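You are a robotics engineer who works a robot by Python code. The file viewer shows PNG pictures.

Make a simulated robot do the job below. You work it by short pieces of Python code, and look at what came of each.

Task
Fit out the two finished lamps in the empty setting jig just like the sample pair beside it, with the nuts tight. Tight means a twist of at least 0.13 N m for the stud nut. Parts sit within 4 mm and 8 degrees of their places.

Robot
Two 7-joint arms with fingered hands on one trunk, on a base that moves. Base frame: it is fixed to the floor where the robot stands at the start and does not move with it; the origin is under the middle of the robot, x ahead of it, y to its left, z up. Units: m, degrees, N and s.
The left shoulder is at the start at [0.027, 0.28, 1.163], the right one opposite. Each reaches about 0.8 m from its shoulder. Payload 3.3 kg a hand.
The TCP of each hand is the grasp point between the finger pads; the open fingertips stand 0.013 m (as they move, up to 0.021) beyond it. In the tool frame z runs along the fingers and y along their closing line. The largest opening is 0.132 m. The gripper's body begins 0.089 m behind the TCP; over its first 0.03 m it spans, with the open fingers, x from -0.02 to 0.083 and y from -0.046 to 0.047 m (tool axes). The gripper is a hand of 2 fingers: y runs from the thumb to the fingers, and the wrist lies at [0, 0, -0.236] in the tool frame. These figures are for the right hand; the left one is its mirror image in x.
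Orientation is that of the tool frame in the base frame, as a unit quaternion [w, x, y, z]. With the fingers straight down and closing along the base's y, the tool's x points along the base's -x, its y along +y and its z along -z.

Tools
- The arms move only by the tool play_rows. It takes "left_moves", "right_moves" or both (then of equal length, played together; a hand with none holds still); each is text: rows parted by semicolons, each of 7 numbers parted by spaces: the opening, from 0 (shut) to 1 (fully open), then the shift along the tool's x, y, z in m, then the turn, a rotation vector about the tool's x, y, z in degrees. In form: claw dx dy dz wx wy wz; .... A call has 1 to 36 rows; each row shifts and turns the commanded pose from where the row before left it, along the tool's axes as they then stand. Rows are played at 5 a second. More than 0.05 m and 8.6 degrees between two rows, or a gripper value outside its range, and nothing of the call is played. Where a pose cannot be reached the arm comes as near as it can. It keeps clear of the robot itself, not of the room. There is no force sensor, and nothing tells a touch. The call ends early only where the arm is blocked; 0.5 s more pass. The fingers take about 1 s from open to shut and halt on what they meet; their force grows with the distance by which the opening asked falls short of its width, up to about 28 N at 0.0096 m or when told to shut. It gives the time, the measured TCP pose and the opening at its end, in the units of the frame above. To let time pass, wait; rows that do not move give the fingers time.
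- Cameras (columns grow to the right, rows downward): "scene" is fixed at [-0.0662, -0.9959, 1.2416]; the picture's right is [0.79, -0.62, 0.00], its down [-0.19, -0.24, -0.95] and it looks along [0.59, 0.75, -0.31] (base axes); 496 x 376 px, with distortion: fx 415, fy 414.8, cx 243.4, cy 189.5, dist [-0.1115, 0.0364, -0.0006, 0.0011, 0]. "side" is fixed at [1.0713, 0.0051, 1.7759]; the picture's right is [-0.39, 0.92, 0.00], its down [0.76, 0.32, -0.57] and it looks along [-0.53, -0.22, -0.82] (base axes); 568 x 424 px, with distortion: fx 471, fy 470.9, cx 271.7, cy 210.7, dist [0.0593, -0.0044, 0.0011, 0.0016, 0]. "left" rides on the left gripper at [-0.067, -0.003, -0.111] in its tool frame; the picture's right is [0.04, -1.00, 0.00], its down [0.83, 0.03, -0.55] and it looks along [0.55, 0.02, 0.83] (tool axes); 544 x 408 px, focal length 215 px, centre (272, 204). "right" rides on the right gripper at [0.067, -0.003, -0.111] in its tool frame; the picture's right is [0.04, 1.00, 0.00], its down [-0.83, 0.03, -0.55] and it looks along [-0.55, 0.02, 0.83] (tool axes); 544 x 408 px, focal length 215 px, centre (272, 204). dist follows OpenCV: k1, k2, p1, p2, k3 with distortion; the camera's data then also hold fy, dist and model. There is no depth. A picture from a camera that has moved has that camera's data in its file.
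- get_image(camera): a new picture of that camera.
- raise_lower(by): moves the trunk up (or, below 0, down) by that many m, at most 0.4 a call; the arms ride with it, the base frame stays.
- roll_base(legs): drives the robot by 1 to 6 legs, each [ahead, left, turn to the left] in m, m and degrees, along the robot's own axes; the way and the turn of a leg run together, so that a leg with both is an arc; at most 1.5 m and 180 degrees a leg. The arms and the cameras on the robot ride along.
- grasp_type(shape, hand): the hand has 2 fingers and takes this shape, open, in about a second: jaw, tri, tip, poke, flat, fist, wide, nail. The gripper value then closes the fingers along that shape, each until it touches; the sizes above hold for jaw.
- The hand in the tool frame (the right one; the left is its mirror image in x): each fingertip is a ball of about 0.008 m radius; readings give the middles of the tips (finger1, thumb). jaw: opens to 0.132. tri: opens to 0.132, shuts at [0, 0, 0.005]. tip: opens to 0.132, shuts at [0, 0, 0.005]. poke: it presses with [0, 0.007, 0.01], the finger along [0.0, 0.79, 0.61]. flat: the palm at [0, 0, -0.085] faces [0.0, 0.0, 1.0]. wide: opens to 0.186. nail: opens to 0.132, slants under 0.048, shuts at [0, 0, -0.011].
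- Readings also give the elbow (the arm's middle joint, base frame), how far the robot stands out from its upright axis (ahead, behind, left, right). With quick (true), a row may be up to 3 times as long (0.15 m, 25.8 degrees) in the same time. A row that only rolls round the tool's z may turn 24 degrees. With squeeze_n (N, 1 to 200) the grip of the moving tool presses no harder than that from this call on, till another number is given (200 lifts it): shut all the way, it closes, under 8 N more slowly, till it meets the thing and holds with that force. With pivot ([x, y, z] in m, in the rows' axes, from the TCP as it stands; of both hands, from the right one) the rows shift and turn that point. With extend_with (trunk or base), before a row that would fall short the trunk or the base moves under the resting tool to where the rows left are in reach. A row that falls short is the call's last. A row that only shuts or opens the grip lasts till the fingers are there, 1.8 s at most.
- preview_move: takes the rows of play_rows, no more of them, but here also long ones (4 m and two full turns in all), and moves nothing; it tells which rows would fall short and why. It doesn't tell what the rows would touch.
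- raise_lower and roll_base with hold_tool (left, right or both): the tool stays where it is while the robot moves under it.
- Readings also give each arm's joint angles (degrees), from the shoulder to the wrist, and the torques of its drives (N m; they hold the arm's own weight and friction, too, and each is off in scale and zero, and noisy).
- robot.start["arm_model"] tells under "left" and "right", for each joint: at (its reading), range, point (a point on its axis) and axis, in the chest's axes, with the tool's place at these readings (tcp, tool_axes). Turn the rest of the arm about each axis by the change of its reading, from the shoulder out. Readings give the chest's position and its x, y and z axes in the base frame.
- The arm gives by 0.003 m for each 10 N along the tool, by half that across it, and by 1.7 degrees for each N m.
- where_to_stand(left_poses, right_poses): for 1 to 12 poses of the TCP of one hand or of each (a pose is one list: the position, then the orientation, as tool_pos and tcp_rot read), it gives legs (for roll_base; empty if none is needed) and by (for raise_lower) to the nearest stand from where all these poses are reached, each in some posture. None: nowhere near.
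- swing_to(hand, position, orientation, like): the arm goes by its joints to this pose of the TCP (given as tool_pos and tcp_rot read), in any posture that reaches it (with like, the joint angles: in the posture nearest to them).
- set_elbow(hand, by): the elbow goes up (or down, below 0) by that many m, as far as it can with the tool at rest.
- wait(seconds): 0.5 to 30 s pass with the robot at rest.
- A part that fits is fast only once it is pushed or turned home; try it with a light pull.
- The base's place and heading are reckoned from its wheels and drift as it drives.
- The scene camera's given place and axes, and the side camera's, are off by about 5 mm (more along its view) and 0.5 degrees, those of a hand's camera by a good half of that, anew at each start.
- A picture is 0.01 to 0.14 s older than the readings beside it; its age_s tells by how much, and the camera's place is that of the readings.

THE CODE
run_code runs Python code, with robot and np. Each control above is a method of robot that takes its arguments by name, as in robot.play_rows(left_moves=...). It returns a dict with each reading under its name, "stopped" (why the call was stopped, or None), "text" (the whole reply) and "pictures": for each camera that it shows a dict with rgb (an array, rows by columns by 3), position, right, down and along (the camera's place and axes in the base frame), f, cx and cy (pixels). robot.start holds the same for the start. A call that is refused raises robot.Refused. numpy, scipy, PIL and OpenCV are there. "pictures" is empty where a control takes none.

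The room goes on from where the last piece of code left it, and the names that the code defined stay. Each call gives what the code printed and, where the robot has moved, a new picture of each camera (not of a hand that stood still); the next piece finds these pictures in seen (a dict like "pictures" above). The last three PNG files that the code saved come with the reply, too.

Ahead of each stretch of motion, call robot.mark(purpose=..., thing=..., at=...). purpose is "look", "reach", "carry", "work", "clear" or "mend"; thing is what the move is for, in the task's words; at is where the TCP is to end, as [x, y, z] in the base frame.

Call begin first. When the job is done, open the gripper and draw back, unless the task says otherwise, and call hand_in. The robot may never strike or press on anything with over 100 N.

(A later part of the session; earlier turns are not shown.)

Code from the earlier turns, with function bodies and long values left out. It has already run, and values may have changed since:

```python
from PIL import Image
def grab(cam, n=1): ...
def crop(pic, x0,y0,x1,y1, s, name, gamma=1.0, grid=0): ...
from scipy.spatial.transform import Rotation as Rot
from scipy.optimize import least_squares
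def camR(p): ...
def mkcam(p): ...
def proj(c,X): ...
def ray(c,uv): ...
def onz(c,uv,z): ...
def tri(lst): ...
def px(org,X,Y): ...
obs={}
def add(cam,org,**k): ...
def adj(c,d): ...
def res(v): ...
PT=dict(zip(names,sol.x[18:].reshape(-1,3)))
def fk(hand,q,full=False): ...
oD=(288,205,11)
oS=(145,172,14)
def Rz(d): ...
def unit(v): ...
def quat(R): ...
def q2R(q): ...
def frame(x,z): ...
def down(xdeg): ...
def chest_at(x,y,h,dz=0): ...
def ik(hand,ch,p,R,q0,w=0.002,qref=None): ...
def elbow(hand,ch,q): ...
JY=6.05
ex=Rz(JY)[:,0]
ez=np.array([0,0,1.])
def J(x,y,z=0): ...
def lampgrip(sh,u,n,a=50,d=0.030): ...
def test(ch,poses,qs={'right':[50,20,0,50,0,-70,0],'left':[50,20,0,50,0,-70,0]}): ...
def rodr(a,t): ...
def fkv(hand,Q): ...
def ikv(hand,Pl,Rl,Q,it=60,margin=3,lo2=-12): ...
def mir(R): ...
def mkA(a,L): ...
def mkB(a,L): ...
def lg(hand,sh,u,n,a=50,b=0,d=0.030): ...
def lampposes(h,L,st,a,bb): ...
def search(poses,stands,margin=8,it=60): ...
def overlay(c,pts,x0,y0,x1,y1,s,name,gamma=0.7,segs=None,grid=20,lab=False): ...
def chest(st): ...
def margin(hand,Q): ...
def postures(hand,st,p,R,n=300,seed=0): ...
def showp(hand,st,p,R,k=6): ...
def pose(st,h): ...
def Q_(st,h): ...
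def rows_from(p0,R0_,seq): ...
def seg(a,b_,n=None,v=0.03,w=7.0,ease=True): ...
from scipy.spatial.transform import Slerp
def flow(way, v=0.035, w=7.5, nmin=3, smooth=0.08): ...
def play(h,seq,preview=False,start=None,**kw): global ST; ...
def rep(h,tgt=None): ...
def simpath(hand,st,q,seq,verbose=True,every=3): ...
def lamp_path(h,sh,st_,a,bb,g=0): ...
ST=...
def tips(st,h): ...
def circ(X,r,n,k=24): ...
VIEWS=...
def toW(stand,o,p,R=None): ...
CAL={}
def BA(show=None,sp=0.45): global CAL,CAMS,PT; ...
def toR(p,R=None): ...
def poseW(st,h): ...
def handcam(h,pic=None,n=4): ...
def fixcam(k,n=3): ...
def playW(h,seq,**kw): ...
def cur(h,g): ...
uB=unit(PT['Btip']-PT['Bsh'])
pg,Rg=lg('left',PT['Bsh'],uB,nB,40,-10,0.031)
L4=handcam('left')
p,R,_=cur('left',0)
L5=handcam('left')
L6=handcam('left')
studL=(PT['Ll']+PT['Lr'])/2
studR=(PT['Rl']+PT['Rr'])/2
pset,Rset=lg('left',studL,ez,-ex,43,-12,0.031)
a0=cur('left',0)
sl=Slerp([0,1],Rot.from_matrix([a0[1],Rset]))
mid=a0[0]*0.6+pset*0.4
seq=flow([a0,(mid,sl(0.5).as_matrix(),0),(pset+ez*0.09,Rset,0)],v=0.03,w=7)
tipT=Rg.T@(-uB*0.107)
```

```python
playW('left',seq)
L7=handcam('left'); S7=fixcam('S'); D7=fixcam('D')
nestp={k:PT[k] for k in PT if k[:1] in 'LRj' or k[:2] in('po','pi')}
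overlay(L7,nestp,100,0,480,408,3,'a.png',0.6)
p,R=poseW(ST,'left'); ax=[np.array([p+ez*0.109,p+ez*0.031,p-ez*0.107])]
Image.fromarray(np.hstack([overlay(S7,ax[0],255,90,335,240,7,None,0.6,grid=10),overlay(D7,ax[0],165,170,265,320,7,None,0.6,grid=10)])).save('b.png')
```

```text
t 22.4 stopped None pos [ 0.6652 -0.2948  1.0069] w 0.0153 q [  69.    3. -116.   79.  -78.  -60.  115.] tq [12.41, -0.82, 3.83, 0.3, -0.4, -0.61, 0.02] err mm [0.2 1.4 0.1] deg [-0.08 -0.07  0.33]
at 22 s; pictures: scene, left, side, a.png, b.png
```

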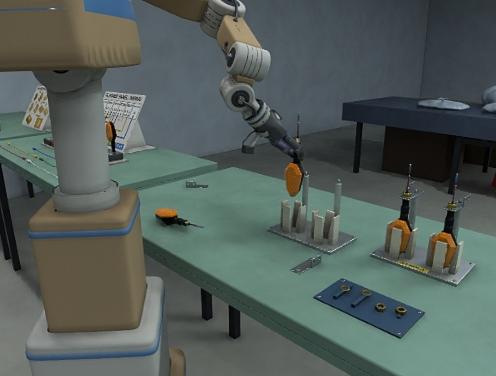

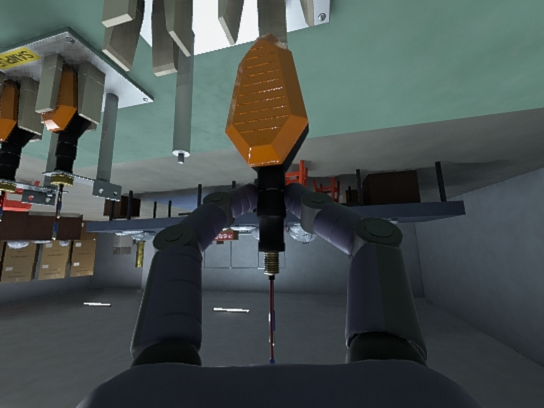

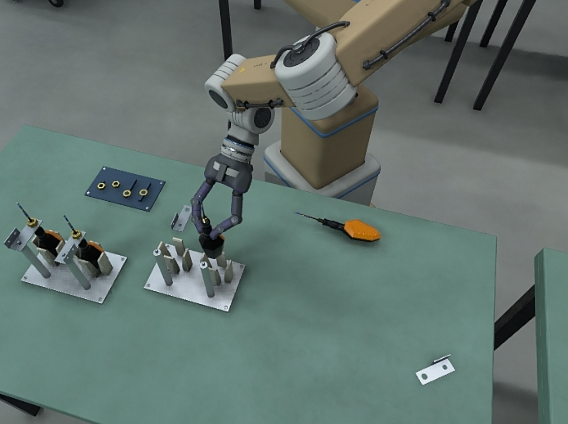

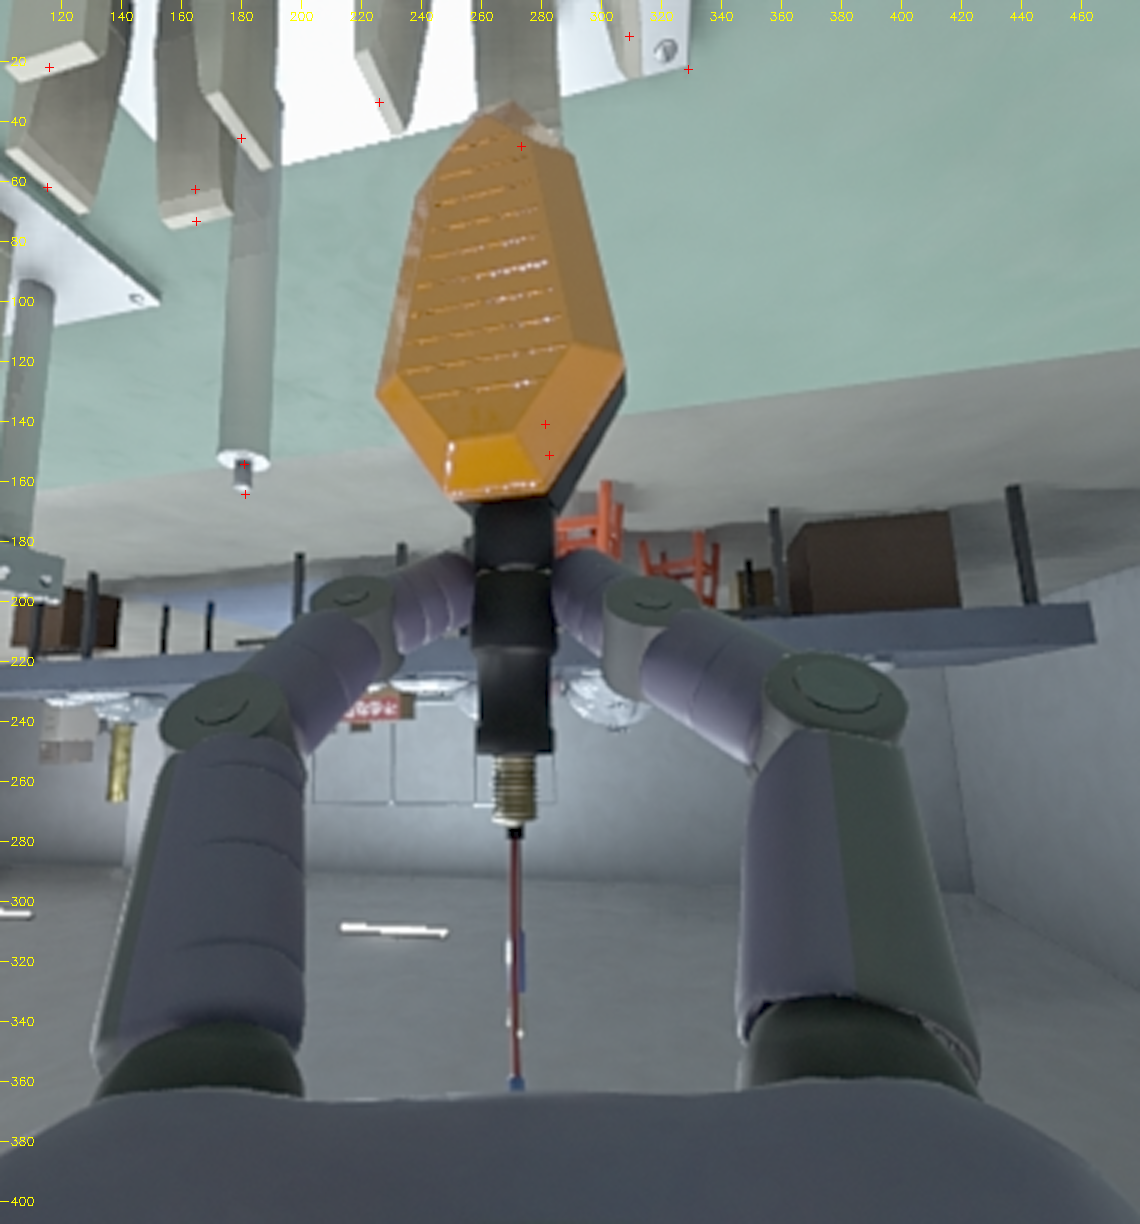

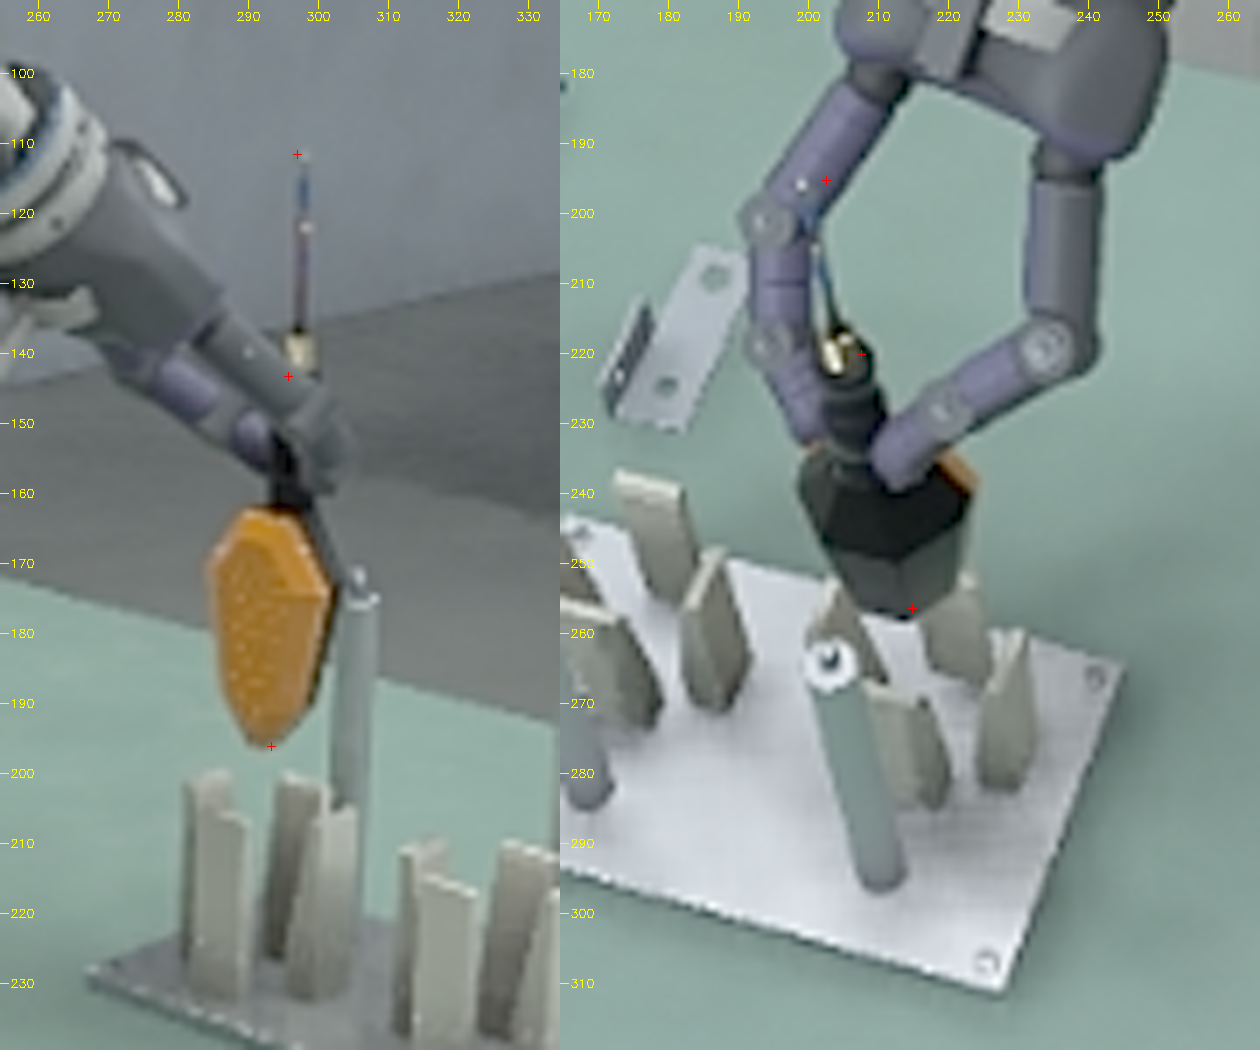

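```python
VIEWS['L7']=dict(c=L7['raw'],kind='left',stand=1)
add('L7',(100,0,3),Rf=(53,60),Rr=(48,182),Rb=(196,216),Rl=(240,131),Lr=(381,92),postR=(243,461),pinR=(243,490),j_fp=(688,70),h1sh=(514,752),h1end=(514,824),h1wr=(378,393),h1wl=(624,360))
add('S',(255,90,7),h1tip=(305,150),h1end=(300,335),h1wl=(208,565),h1wr=(331,593))
add('D',(165,170,7),h1tip=(242,181),h1end=(273,341),h1wl=(416,487))
obs['h1sh']['D']=px((165,170,7),282,362)
BA(['h1tip','h1end','h1sh','h1wl','h1wr','Ll','Lr','Lf','Lb','postL','Ash','Atip','Bsh','Btip'])
p,R=poseW(ST,'left'); print('tcp',p,[toW(1,CAL['st1'],t) for t in tips(ST,'left')])
w_=PT['h1wl']-PT['h1wr']; print(np.linalg.norm(w_),np.degrees(np.arctan2(w_[1],w_[0]))-90, w_)
```

```text
cost 40.0 n 443
S [ 6.1 -0.3 -6.1] [-0.02  0.19  0.12]
D [ 0.5 -3.6  7.3] [-0.09  0.03  0.07]
left [-1.4 -0.9 -3.5] [ 0.38  0.1  -0.07]
right [ 2.4 -2.7 -0.4] [ 0.15  0.04 -0.02]
st1 [-1.6  1.6] -0.41
st2 [-0.  0.] -0.0
tipoff [-0.2361]
S rms 0.21  []
D rms 0.18  []
R0 rms 0.2 [ 0.08  0.02 -0.12 -0.06  0.01  0.03] []
R1 rms 0.23 [-0.   -0.09  0.09  0.07  0.01  0.01] []
L1 rms 0.24 [-0.03 -0.09 -0.06  0.09 -0.01 -0.03] []
R2 rms 0.19 [-0.05 -0.05 -0.06  0.02 -0.03 -0.05] []
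L2 rms 0.13 [ 0.06  0.08  0.07 -0.09  0.05  0.01] []
L3 rms 0.15 [-0.    0.12 -0.13 -0.03 -0.01  0.  ] []
L4 rms 0.11 [ 0.25 -0.06 -0.02  0.01  0.03 -0.01] []
L7 rms 0.09 [ 0.04 -0.15 -0.05  0.1   0.03 -0.04] []
h1tip [ 0.6644 -0.3013  1.1163]
h1end [ 0.6674 -0.3001  1.0521]
h1sh [ 0.6663 -0.2996  1.0382]
h1wl [ 0.6496 -0.2745  0.9652]
h1wr [ 0.6584 -0.3259  0.9624]
Ll [ 0.6583 -0.268   0.8798]
Lr [ 0.6636 -0.328   0.8803]
Lf [ 0.6348 -0.3009  0.8802]
Lb [ 0.6819 -0.2956  0.8803]
postL [ 0.7087 -0.2937  0.9469]
Ash [ 0.441  -0.1251  0.8275]
Atip [ 0.4491 -0.2011  0.8375]
Bsh [ 0.5145 -0.0896  0.8282]
Btip [ 0.5226 -0.1649  0.8374]
tcp [ 0.663  -0.2968  1.0069] [array([ 0.6662, -0.3113,  1.0035]), array([ 0.6675, -0.2837,  1.0049])]
0.05225567566355891 9.706456663020859 [-0.0088  0.0514  0.0028]
at 22 s; pictures: none, as the robot has not moved
```

```python
add('L4',(100,0,3),Bwr=(372,385),Bwl=(630,355)); add('L3',(0,0,2.4),Bwr=(572,283),Bwl=(711,268),Awr=(394,380),Awl=(516,374)); add('D',oD,Bwr=(818,480),Bwl=(765,703),Awr=(760,155),Awl=(708,358)); add('S',oS,Bwr=(478,503),Awr=(240,638))
BA(['Bwr','Bwl','Awr','Awl'])
def lampframe(sh,tip,wl,wr):
    u=unit(tip-sh); w=wl-wr; w=unit(w-u*(w@u)); return np.c_[np.cross(w,u),w,u]   # x = back, y = left, z = stud
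LM={}
for t in 'AB':
    F=lampframe(*[PT[t+k] for k in('sh','tip','wl','wr')]); print(t,F.T)
    for k in ('sh','end','tip','wl','wr'): LM.setdefault(k,[]).append(F.T@(PT[t+k]-PT[t+'sh'])); print(k,LM[k][-1])
LM={k:np.mean(v,0) for k,v in LM.items()}
def fitpose(model,ob,p0,R0_,prior=None):
    def f(x):
        R=Rot.from_rotvec(x[3:]).as_matrix()@R0_; r=[(proj(c,p0+x[:3]+R@model[k])[0]-uv)/0.4 for c,k,uv in ob]
        if prior is not None: r.append(np.atleast_1d(prior(p0+x[:3],R)))
        return np.concatenate(r)
    s=least_squares(f,np.zeros(6),x_scale=[.001]*3+[.01]*3,loss='soft_l1',f_scale=1.5); print('fit res',(s.fun*0.4).round(1))
    return p0+s.x[:3],Rot.from_rotvec(s.x[3:]).as_matrix()@R0_
ob=[(CAMS[v],k,uv) for k in LM for v,uv in obs['h1'+k].items()]
pl,Rl=fitpose(LM,ob,PT['h1sh'],Rz(JY)); print(pl,np.degrees(Rot.from_matrix(Rl@Rz(JY).T).as_rotvec()))
studL=(PT['Ll']+PT['Lr'])/2; studL[2]=PT['postL'][2]; studR=(PT['Rl']+PT['Rr'])/2; studR[2]=PT['postR'][2]
d_=PT['postL']-PT['postR']; print('jig yaw',np.degrees(np.arctan2(d_[1],d_[0]))-90,studL,studR,PT['postL']-ex*0.048,PT['postR']-ex*0.048)
```

```text
cost 50.7 n 467
S [ 7.3 -0.5 -6.7] [0.03 0.11 0.24]
D [ 0.1 -4.5  7.1] [-0.12  0.06  0.03]
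left [-1.3 -0.4 -3.2] [ 0.42  0.05 -0.04]
right [ 2.4 -2.3 -0.4] [0.17 0.06 0.02]
st1 [-2.1  1.3] -0.37
st2 [-0.  0.] -0.0
tipoff [0.3473]
S rms 0.26  []
D rms 0.2  []
R0 rms 0.21 [ 0.11  0.02 -0.16 -0.06  0.02  0.03] []
R1 rms 0.23 [-0.01 -0.08  0.08  0.07  0.01  0.01] []
L1 rms 0.25 [-0.02 -0.11 -0.08  0.11 -0.   -0.02] []
R2 rms 0.19 [-0.05 -0.06 -0.06  0.03 -0.04 -0.04] []
L2 rms 0.13 [ 0.03  0.08  0.05 -0.08  0.03 -0.01] []
L3 rms 0.27 [-0.07  0.09 -0.06 -0.03 -0.02 -0.04] []
L4 rms 0.16 [ 0.31  0.04  0.03 -0.01  0.03  0.04] []
L7 rms 0.09 [ 0.09 -0.09 -0.04  0.09  0.04 -0.03] []
Bwr [ 0.4803 -0.0179  0.8326]
Bwl [ 0.5312 -0.0122  0.8294]
Awr [ 0.4065 -0.0528  0.8309]
Awl [ 0.4555 -0.0488  0.8245]
A [[-0.1171 -0.1395 -0.9833]
 [ 0.9876  0.088  -0.1301]
 [ 0.1047 -0.9863  0.1275]]
sh [0. 0. 0.]
end [-0.0002  0.0001  0.0134]
tip [-0.      0.      0.0767]
wl [-0.0084  0.0216 -0.0743]
wr [-0.0084 -0.0281 -0.0747]
B [[-0.0492 -0.1251 -0.9909]
 [ 0.9931  0.0995 -0.0618]
 [ 0.1063 -0.9871  0.1193]]
sh [0. 0. 0.]
end [ 0.0001 -0.      0.0125]
tip [0.     0.     0.0758]
wl [-0.0105  0.0247 -0.0749]
wr [-0.0105 -0.0266 -0.0742]
fit res [ 0.1  0.8  0.8 -0.9 -0.  -0.4 -0.6  0.1  1.  -1.7  0.6  0.8 -0.3  0.9 -0.9  0.2  0.5  0.1 -0.1  0.2  0.5 -0.1 -1.   0.5]
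[ 0.6638 -0.2992  1.039 ] [2.0486 1.1317 1.5651]
jig yaw 6.276634339022493 [ 0.6607 -0.2978  0.9474] [ 0.6709 -0.3971  0.947 ] [ 0.6608 -0.2986  0.9474] [ 0.6717 -0.3975  0.947 ]
at 22 s; pictures: none, as the robot has not moved
```

```python
JY=6.2; ex=Rz(JY)[:,0]; ey=Rz(JY)[:,1]
c=CAMS['L7']; n_=unit(np.cross(ray(c,(271,173)),ray(c,(271.4,275)))); print('plane normal',n_,'lean deg',np.degrees(np.arcsin(n_[2])))
n2=unit(np.cross(ray(c,(271,173)),ray(c,(272,360)))); print(n2,np.degrees(np.arcsin(n2[2])))
p,R=poseW(ST,'left'); tp=np.mean([toW(1,CAL['st1'],t) for t in tips(ST,'left')],0); print(p,tp,(tp-c['pos'])@n_,(pl-c['pos'])@n_,(studL-c['pos'])@n_)
for k in ('h1tip','h1end','h1sh','h1wl','h1wr'): print(k,Rz(-JY)@(PT[k]-studL))
print(Rz(-JY)@(tp-studL),Rz(-JY)@(pl-studL))
for k in ('Lf','Lb','Ll','Lr','postL'): print(k,Rz(-JY)@(PT[k]-studL))
for k in ('snutL','snutR','stipL','stipR'): print(k,PT[k])
```

```text
plane normal [-0.1311 -0.9911 -0.0219] lean deg -1.254385292655062
[-0.1306 -0.9912 -0.0205] -1.175938168322989
[ 0.6626 -0.2968  1.0069] [ 0.6664 -0.2974  1.0042] -0.0013484157998576952 -7.23643449329778e-05 0.0009630241653857449
h1tip [ 0.0033 -0.0039  0.1696]
h1end [ 0.0064 -0.0029  0.1052]
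h1sh [ 0.0051 -0.0023  0.0912]
h1wl [-0.0087  0.0245  0.0183]
h1wr [-0.0054 -0.0276  0.0154]
[ 0.0057 -0.0003  0.0568] [ 0.003  -0.0017  0.0916]
Lf [-0.0264 -0.0001 -0.0667]
Lb [ 0.0211  0.0002 -0.0666]
Ll [ 0.0006  0.0301 -0.067 ]
Lr [-0.0006 -0.0301 -0.0666]
postL [ 0.048 -0.001  0.   ]
snutL [ 0.7479 -0.5597  0.9582]
snutR [ 0.7584 -0.6589  0.9581]
stipL [ 0.7493 -0.5588  1.0241]
stipR [ 0.7592 -0.6587  1.0243]
at 22 s; pictures: none, as the robot has not moved
```

```python
dR=Rot.from_rotvec(np.radians(-1.2*ex-1.2*ez)).as_matrix()
p1=p-0.005*ex+0.0012*ey; R1_=dR@R
seq=flow([cur('left',0),(p1-ez*0.02,R1_,0),(p1-ez*0.088,R1_,0)],v=0.01)
playW('left',seq)
L8=handcam('left'); S8=fixcam('S'); D8=fixcam('D')
nestp={k:PT[k] for k in PT if k[:1] in 'LRj' or k[:2] in('po','pi')}
overlay(L8,nestp|{'s':studL},100,0,480,408,3,'a.png',0.6)
ax=[studL,studL+ez*0.077]
Image.fromarray(np.hstack([overlay(S8,ax,255,110,335,260,7,None,0.6,grid=10),overlay(D8,ax,165,170,265,320,7,None,0.6,grid=10)])).save('b.png')
```

```text
t 25.2 stopped None pos [ 0.6611 -0.2956  0.9196] w 0.0148 q [  61.   -0. -128.   63.  -48.  -58.   97.] tq [12.36, -1.27, 3.03, -0.23, 0.2, -0.61, 0.05] err mm [ 1.  -1.4  0.7] deg [-0.1   0.26 -0.13]
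at 25 s; pictures: scene, left, side, a.png, b.png
```

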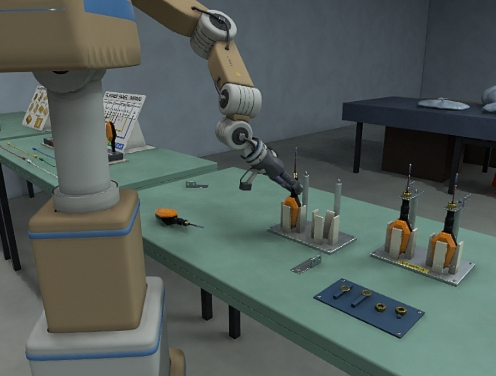

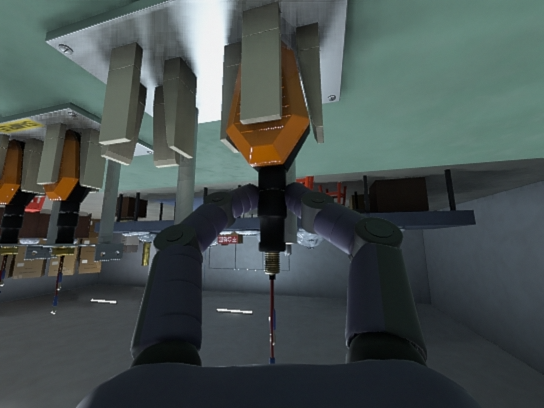

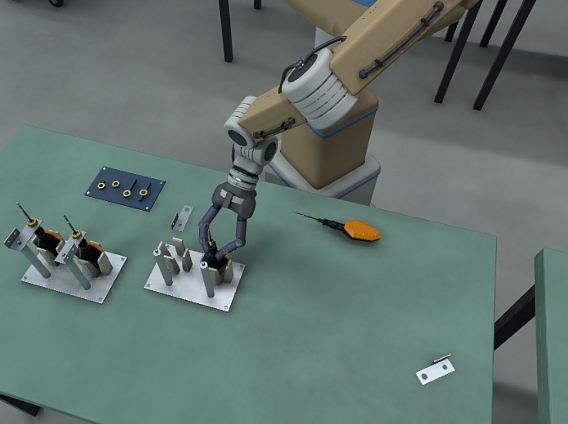

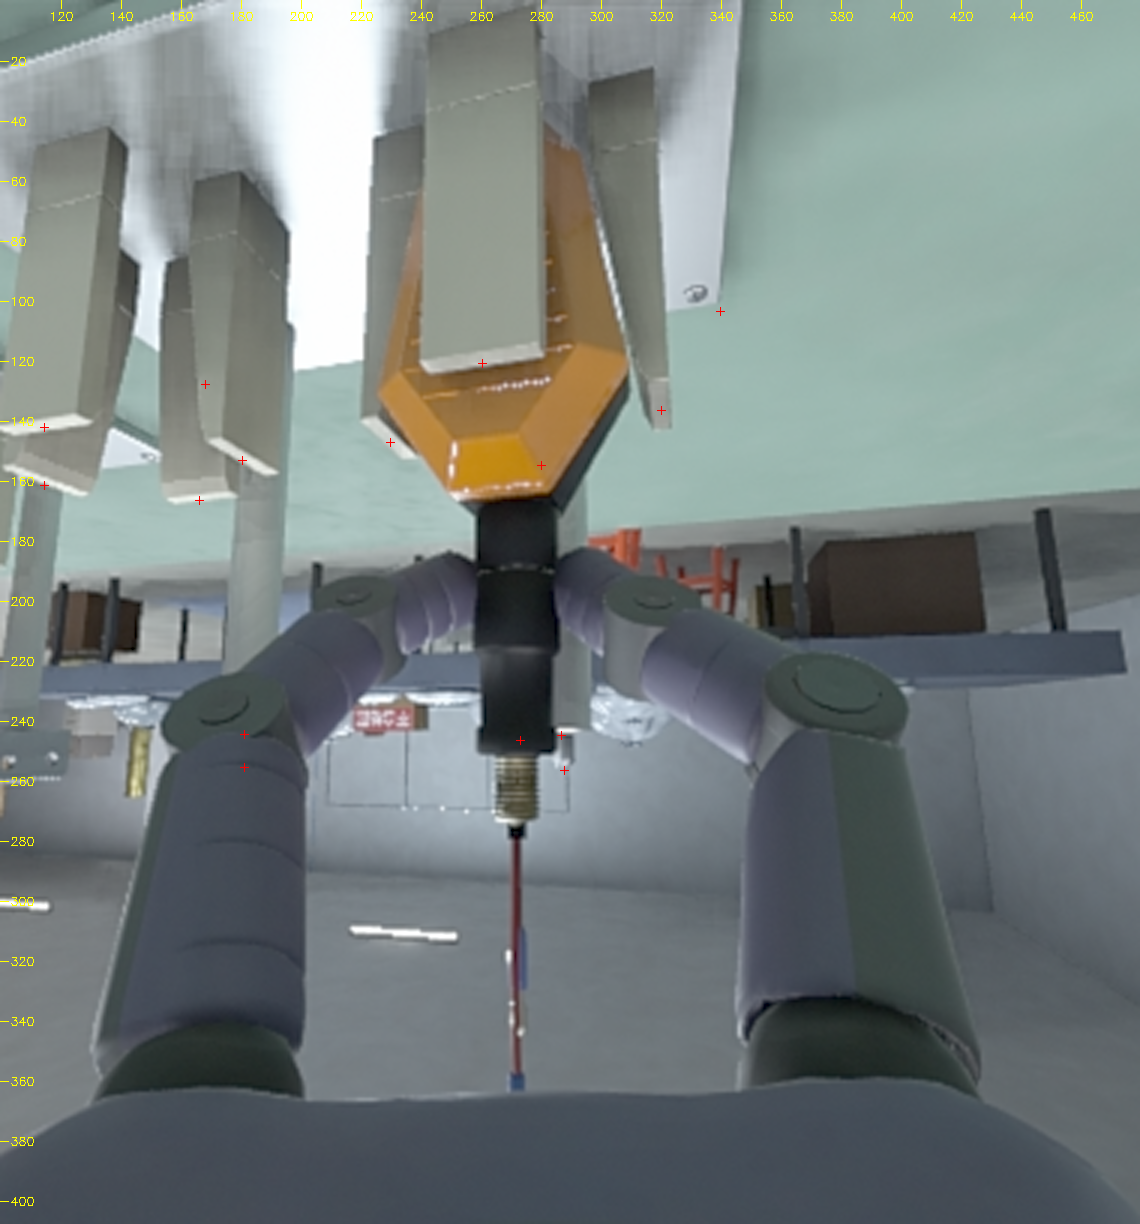

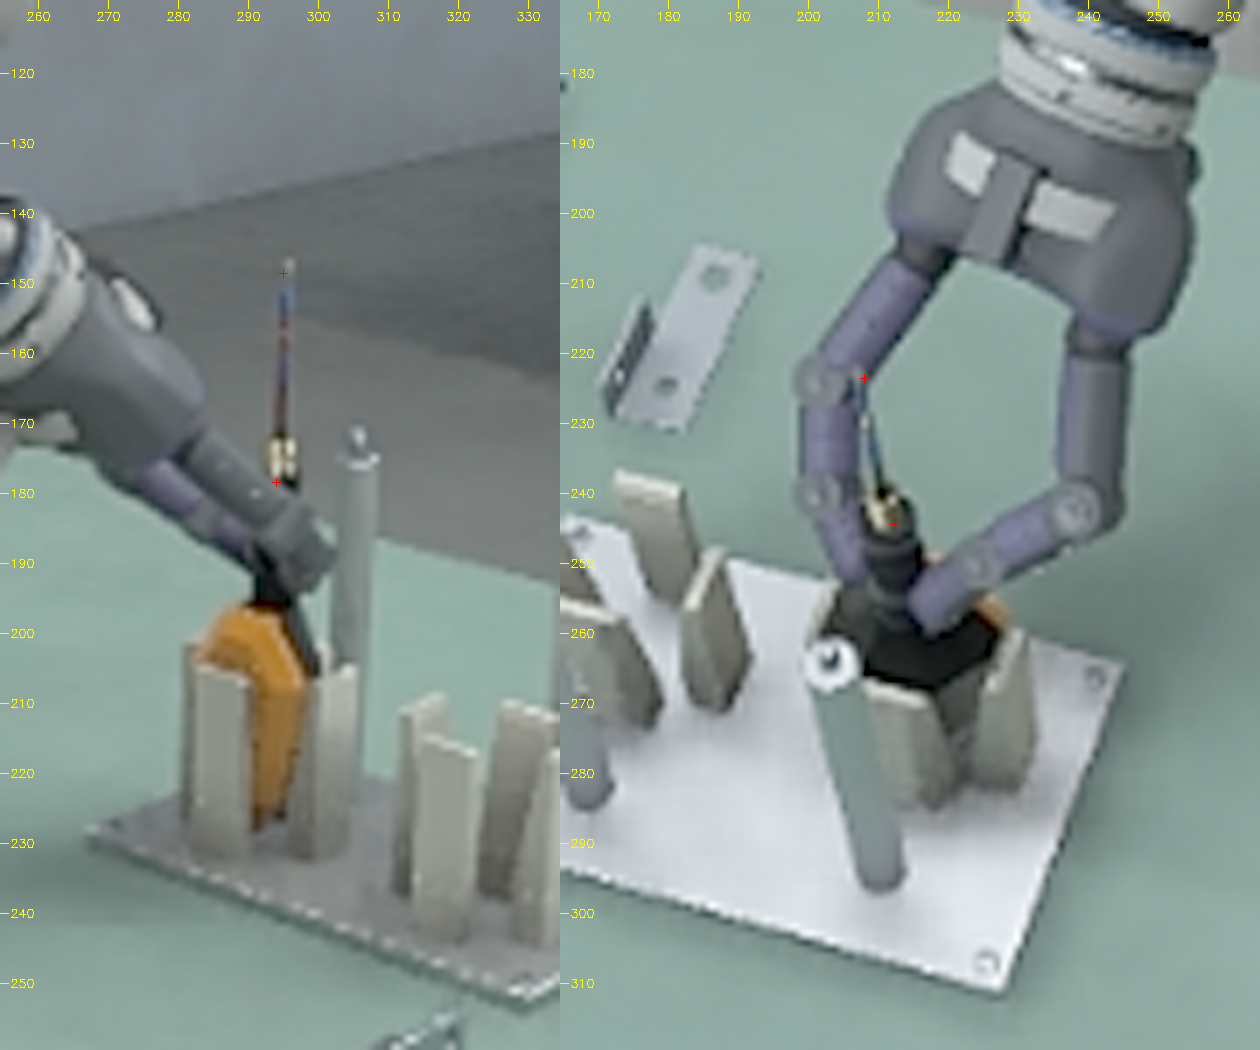

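```python
VIEWS['L8']=dict(c=L8['raw'],kind='left',stand=1)
add('L8',(100,0,3),Lf=(483,357),Ll=(660,404),Rl=(244,456),Rb=(200,496),Rf=(45,424),j_fp=(719,304),pinL=(566,766))
p,R,_=cur('left',0)
p1=p-ez*0.0035-ex*0.001+ey*0.0005
playW('left',[(p*0.5+p1*0.5,R,0),(p1,R,0)])
L9=handcam('left')
robot.mark(purpose='clear',thing='lamp',at=[float(v) for v in p1-R[:,2]*0.07])
p,R,_=cur('left',0)
playW('left',[(p,R,0.3)]+flow([(p,R,0.3),(p-R[:,2]*0.07,R,0.3)],v=0.025))
L10=handcam('left'); S10=fixcam('S'); D10=fixcam('D')
overlay(L10,nestp|{'s':studL,'t':studL+ez*0.077},120,0,400,330,3.6,'a.png',0.6)
Image.fromarray(np.hstack([overlay(S10,ax,255,110,335,260,7,None,0.6,grid=10),overlay(D10,ax,165,170,265,320,7,None,0.6,grid=10)])).save('b.png')
```

```text
t 25.9 stopped None pos [ 0.6611 -0.2942  0.9159] w 0.0148 q [  60.   -1. -128.   62.  -47.  -58.   96.] tq [11.73, -2.47, 2.96, -0.51, 0.22, -0.66, 0.05] err mm [ 1.1  1.  -0.2] deg [-0.1   0.01 -0.05]
t 29.0 stopped None pos [ 0.6109 -0.287   0.9625] w 0.0406 q [  56.    3. -108.   77.  -79.  -75.  112.] tq [11.17, -1.22, 3.27, 1.4, -0.19, -0.48, -0.02] err mm [ 0.6  0.  -1. ] deg [0.06 0.04 0.16]
at 29 s; pictures: scene, left, side, a.png, b.png
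```

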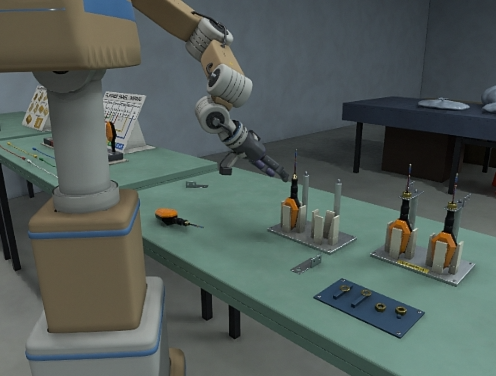

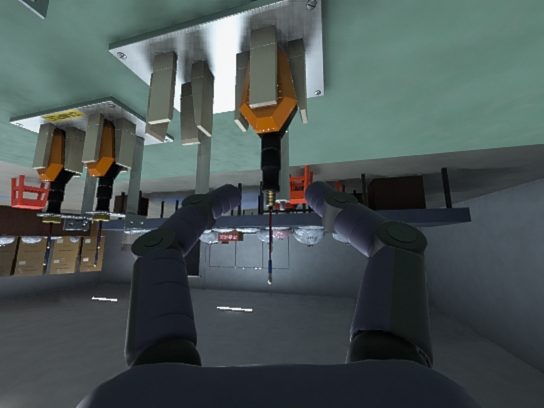

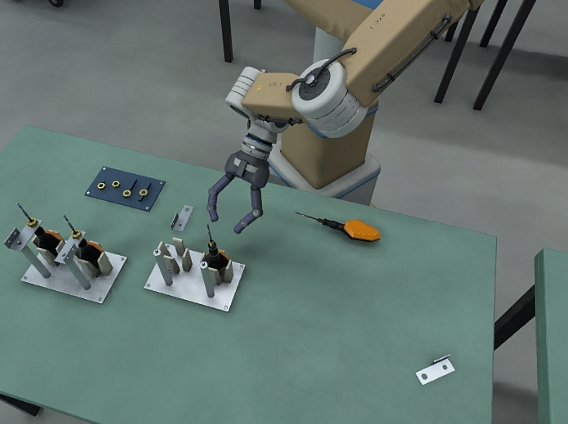

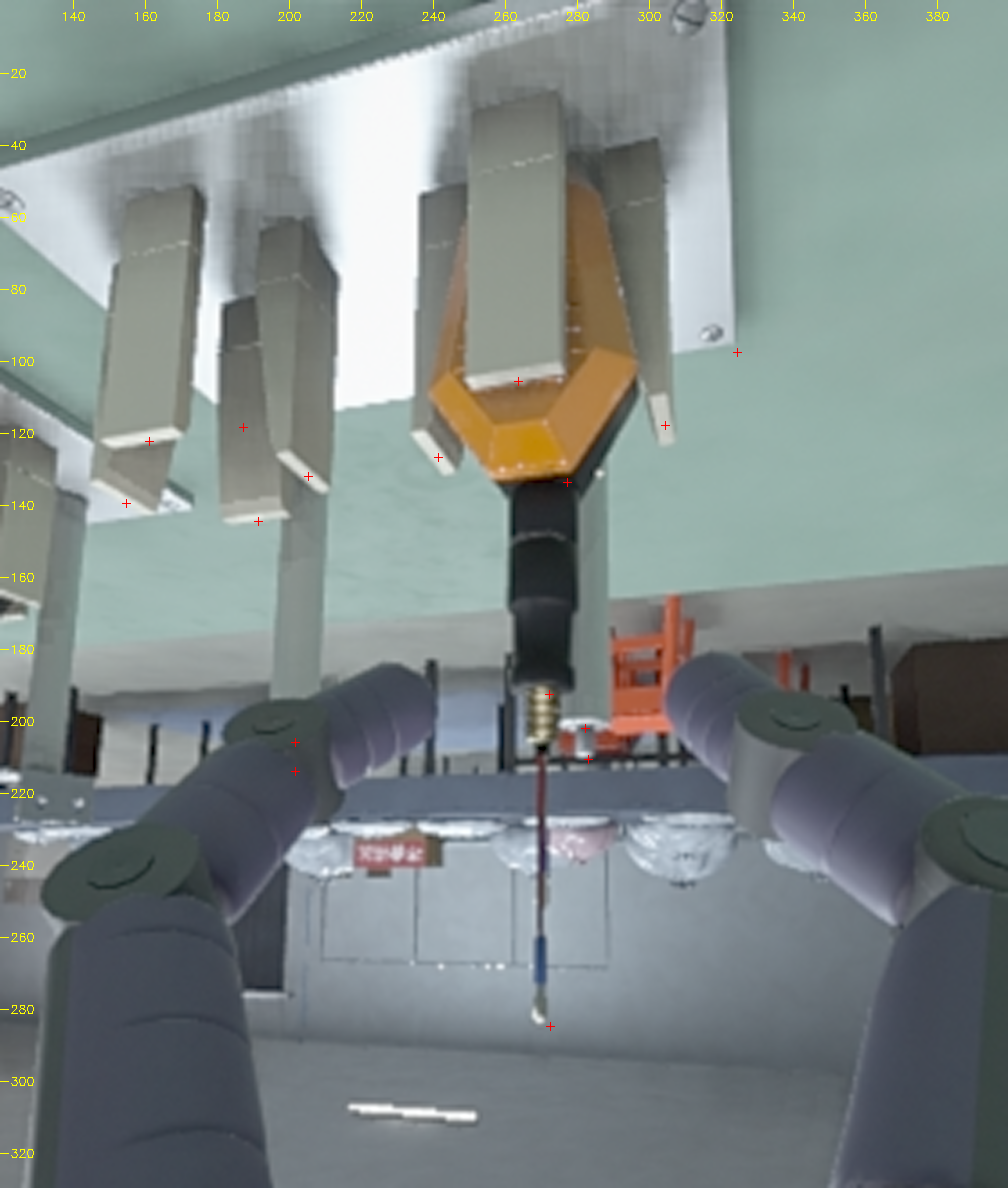

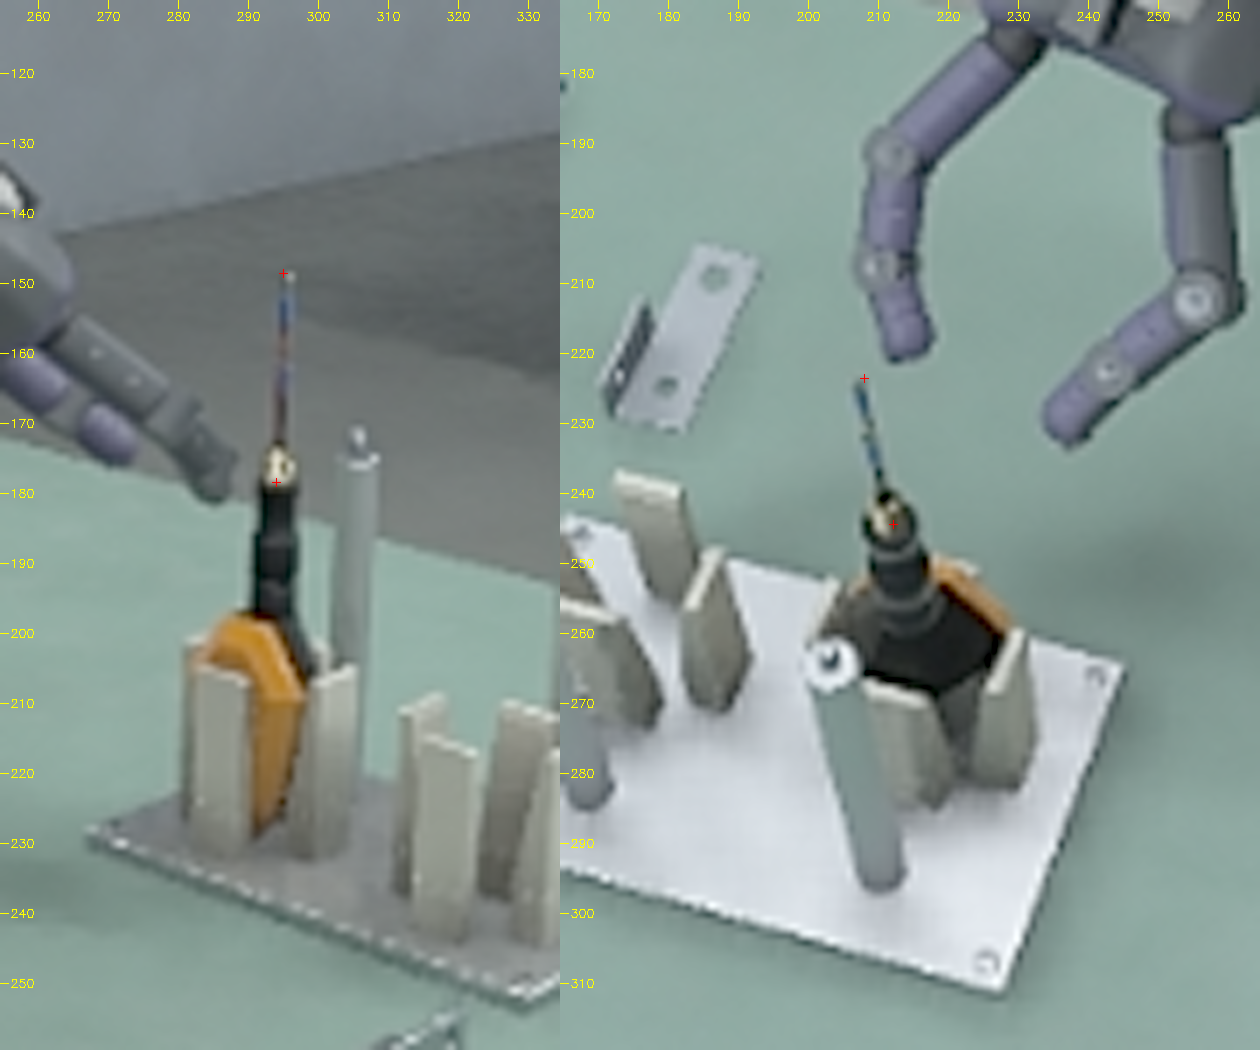

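```python
VIEWS['L10']=dict(c=L10['raw'],kind='left',stand=1)
add('L10',(120,0,3.6),Lf=(517,376),Ll=(663,418),Lr=(436,451),Rl=(303,471),Rb=(257,517),Rf=(142,437),j_fp=(735,346),pinL=(585,757),postL=(584,725),Lsh=(543,688),Lend=(542,744),Ltip=(539,1023))
add('S',(255,110,7),Ltip=(290,270),Lend=(280,448)); add('D',(165,170,7),Ltip=(298,376),Lend=(326,505))
BA(['Ltip','Lend','postL','pinL','Ll','Lr'])
def toolcam(c):
    p,R=c['tool']; d=dict(c); d['pos']=R.T@(c['pos']-p); d['R']=R.T@c['R']; return d
def onplane(c,uv,n,d):
    r=ray(c,uv); n=np.array(n,float); return c['pos']+r*(d-c['pos']@n)/(r@n)
tc=toolcam(L5); print(tc['pos'])
for nm,uvs in [('w15',[(217,198),(317,199.5),(174,236),(379,230)]),('w40',[(196.7,200),(339.5,198.5),(153.7,240),(400,233)]),('w132',[(141.5,207.3),(407,197.5),(129.5,248.5),(416.5,237)])]:
    print(nm,[ (onplane(tc,uv,[1,0,0],x)*1000).round(1) for uv,x in zip(uvs,[-0.0095,-0.0105,-0.011,-0.012])])
o=(165,170,7)
for uv in [(820-560,381),(820-560,494),(1075-560,513),(981-560,568)]:
    p,R=L8['tool']; X=onplane(D8,px(o,*uv),R[:,0],R[:,0]@p+0.0105); print((R.T@(X-p)*1000).round(1))
```

```text
cost 58.9 n 523
S [ 7.8 -0.4 -7.5] [-0.    0.08  0.27]
D [-0.4 -3.5  6.6] [-0.08  0.09 -0.  ]
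left [-1.4 -0.3 -3.1] [ 0.42  0.08 -0.03]
right [ 2.4 -2.1 -0.4] [0.2  0.04 0.  ]
st1 [-2.1  1.4] -0.37
st2 [ 0. -0.] 0.0
tipoff [0.5021]
S rms 0.26  []
D rms 0.21  []
R0 rms 0.22 [ 0.1  -0.01 -0.13 -0.04  0.02  0.03] []
R1 rms 0.23 [ 0.   -0.08  0.08  0.08  0.02  0.  ] []
L1 rms 0.25 [-0.04 -0.11 -0.07  0.11 -0.01 -0.03] []
R2 rms 0.19 [-0.07 -0.03 -0.07  0.01 -0.05 -0.04] []
L2 rms 0.13 [ 0.03  0.06  0.04 -0.06  0.03 -0.  ] []
L3 rms 0.26 [-0.07  0.08 -0.03 -0.03 -0.02 -0.04] []
L4 rms 0.17 [ 0.34 -0.02  0.1  -0.    0.04  0.04] []
L7 rms 0.13 [-0.   -0.3  -0.07  0.23  0.05 -0.08] []
L8 rms 0.16 [-0.19  0.24 -0.35 -0.05 -0.07  0.07] []
L10 rms 0.24 [ 0.26  0.09  0.33 -0.05  0.07 -0.01] []
Ltip [ 0.6616 -0.2998  1.0242]
Lend [ 0.6619 -0.2989  0.9597]
postL [ 0.7088 -0.2935  0.9467]
pinL [ 0.7093 -0.2929  0.9562]
Ll [ 0.658  -0.268   0.8794]
Lr [ 0.6636 -0.3279  0.8798]
[-0.0697 -0.0027 -0.1129]
w15 [array([ -9.5,  29.9, -13.4]), array([-10.5, -23.2, -19.9]), array([-11. ,  40.8, -45.3]), array([-12. , -43.2, -46.6])]
w40 [array([ -9.5,  40.6, -14.8]), array([-10.5, -34.7, -19.7]), array([-11. ,  48.4, -47.5]), array([-12. , -50.5, -48.7])]
w132 [array([ -9.5,  68.1, -20.2]), array([-10.5, -68. , -20.8]), array([-11. ,  55.9, -52. ]), array([-12. , -55.5, -51.2])]
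[ 10.5  42.9 -41.8]
[ 10.5  29.8 -10.9]
[ 10.5 -45.7 -41.9]
[ 10.5 -25.5 -13.9]
at 29 s; pictures: none, as the robot has not moved
```

```python
D=CAMS['D']; S=CAMS['S']
ZT=PT['bR_big'][2]-0.002; print('table',ZT,PT['bR_small'],PT['bL_big'])
o=(285,200,6); zb=ZT+0.002
big=onz(D,px(o,836,1059),zb); small=onz(D,px(o,959,1003),zb); e1=unit(small-big); e2=np.cross(ez,e1); yb=np.degrees(np.arctan2(e1[1],e1[0])); print(big,small,yb)
gp=big+e1*0.035+e2*0.0135+ez*0.017
hov=gp+ez*0.06
a0=cur('left',0.3); Rb_=down(yb); sl=Slerp([0,1],Rot.from_matrix([a0[1],Rb_]))
way=[a0,(np.array([0.60,-0.2,0.965]),sl(0.15).as_matrix(),0.3),(np.array([0.64,0.08,0.93]),sl(0.8).as_matrix(),0.22),(hov,Rb_,0.18)]
seq=flow(way,v=0.04,w=7.8); print(len(seq))
q=simpath('left',ST,Q_(ST,'left'),seq+seg(way[-1],(gp,Rb_,0.18),4))
r=playW('left',seq+seg(way[-1],(gp,Rb_,0.18),4),preview=True)
```

```text
table 0.8013889403252441 [ 0.5721 -0.4486  0.804 ] [0.6972 0.1765 0.8055]
[0.6962 0.177  0.8034] [0.6617 0.2105 0.8034] 135.8434898823353
21
   0 [ 0.607 -0.277  0.963] [  51.    6. -101.   78.  -80.  -81.  109.] 0.0
   3 [ 0.6   -0.194  0.965] [ 28.  23. -68.  97. -64. -99.  88.] 0.0
   6 [ 0.604 -0.122  0.962] [ 17.  35. -60. 108. -32. -97.  74.] 0.0
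   9 [ 0.613 -0.059  0.956] [  1.  40. -44. 111.   0. -92.  55.] 0.0
   12 [0.626 0.003 0.945] [-15.  24.  -6. 110.  -0. -88.  42.] 0.0
   15 [0.639 0.073 0.931] [-10.   7.  26. 102.   2. -88.  24.] 0.0
   18 [0.655 0.158 0.898] [  4.   9.  52.  79.  -0. -86.  18.] 0.0
   21 [0.662 0.192 0.869] [  9.  16.  59.  61.  -0. -79.  17.] 0.0
   24 [0.662 0.192 0.82 ] [ 12.  21.  58.  40.   0. -65.  17.] 0.0
worst 0.0 min margin 4.3
every row is in reach
left fingertips at the last pose, as now bent (base frame): [[0.682, 0.213, 0.815], [0.643, 0.173, 0.816]]
at 29 s; pictures: scene, side
```

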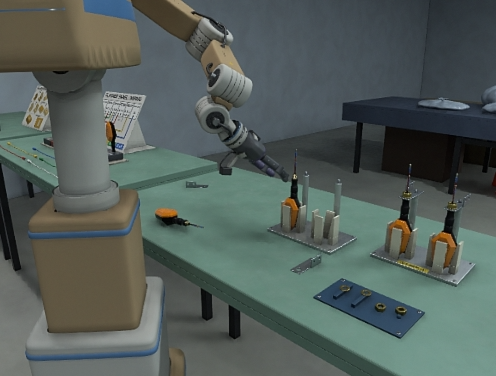

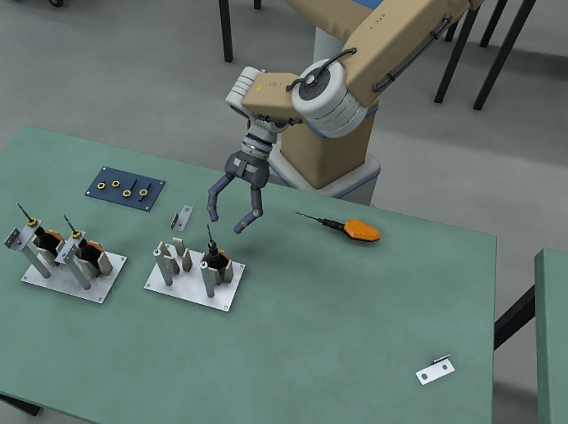

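```python
robot.mark(purpose='reach',thing='left bracket',at=[float(v) for v in toR(gp)])
playW('left',seq)
L11=handcam('left'); print(ST['left_fingertips'])
def bracket_segs(big,R,side):
    T=lambda x,y,z:big+R@np.array([x,y*side,z])*0.001
    return [[T(-12.5,-12.5,0),T(63.5,-12.5,0),T(63.5,12.5,0),T(-12.5,12.5,0),T(-12.5,-12.5,0)],[T(26.5,13.5,0),T(26.5,13.5,20),T(63.5,13.5,20),T(63.5,13.5,0)],circ(big,0.0055,R[:,2]),circ(T(48,0,0),0.004,R[:,2])]
overlay(L11,[gp],200,40,340,200,7,'a.png',0.7,bracket_segs(big,Rz(yb),1),grid=10)
```

```text
t 34.0 stopped None pos [0.6645 0.1949 0.8805] w 0.0247 q [  4.  24.  58.  57. -40. -77.  57.] tq [3.36, 9.01, 1.23, 4.04, -0.12, -0.11, 0.09] err mm [3.3 1.3 0.1] deg [-0.17  0.19 -0.16]
[[-0.0005, 0.0198, 0.0046], [-0.0006, -0.0213, 0.0039]]
at 34 s; pictures: scene, left, side, a.png
```

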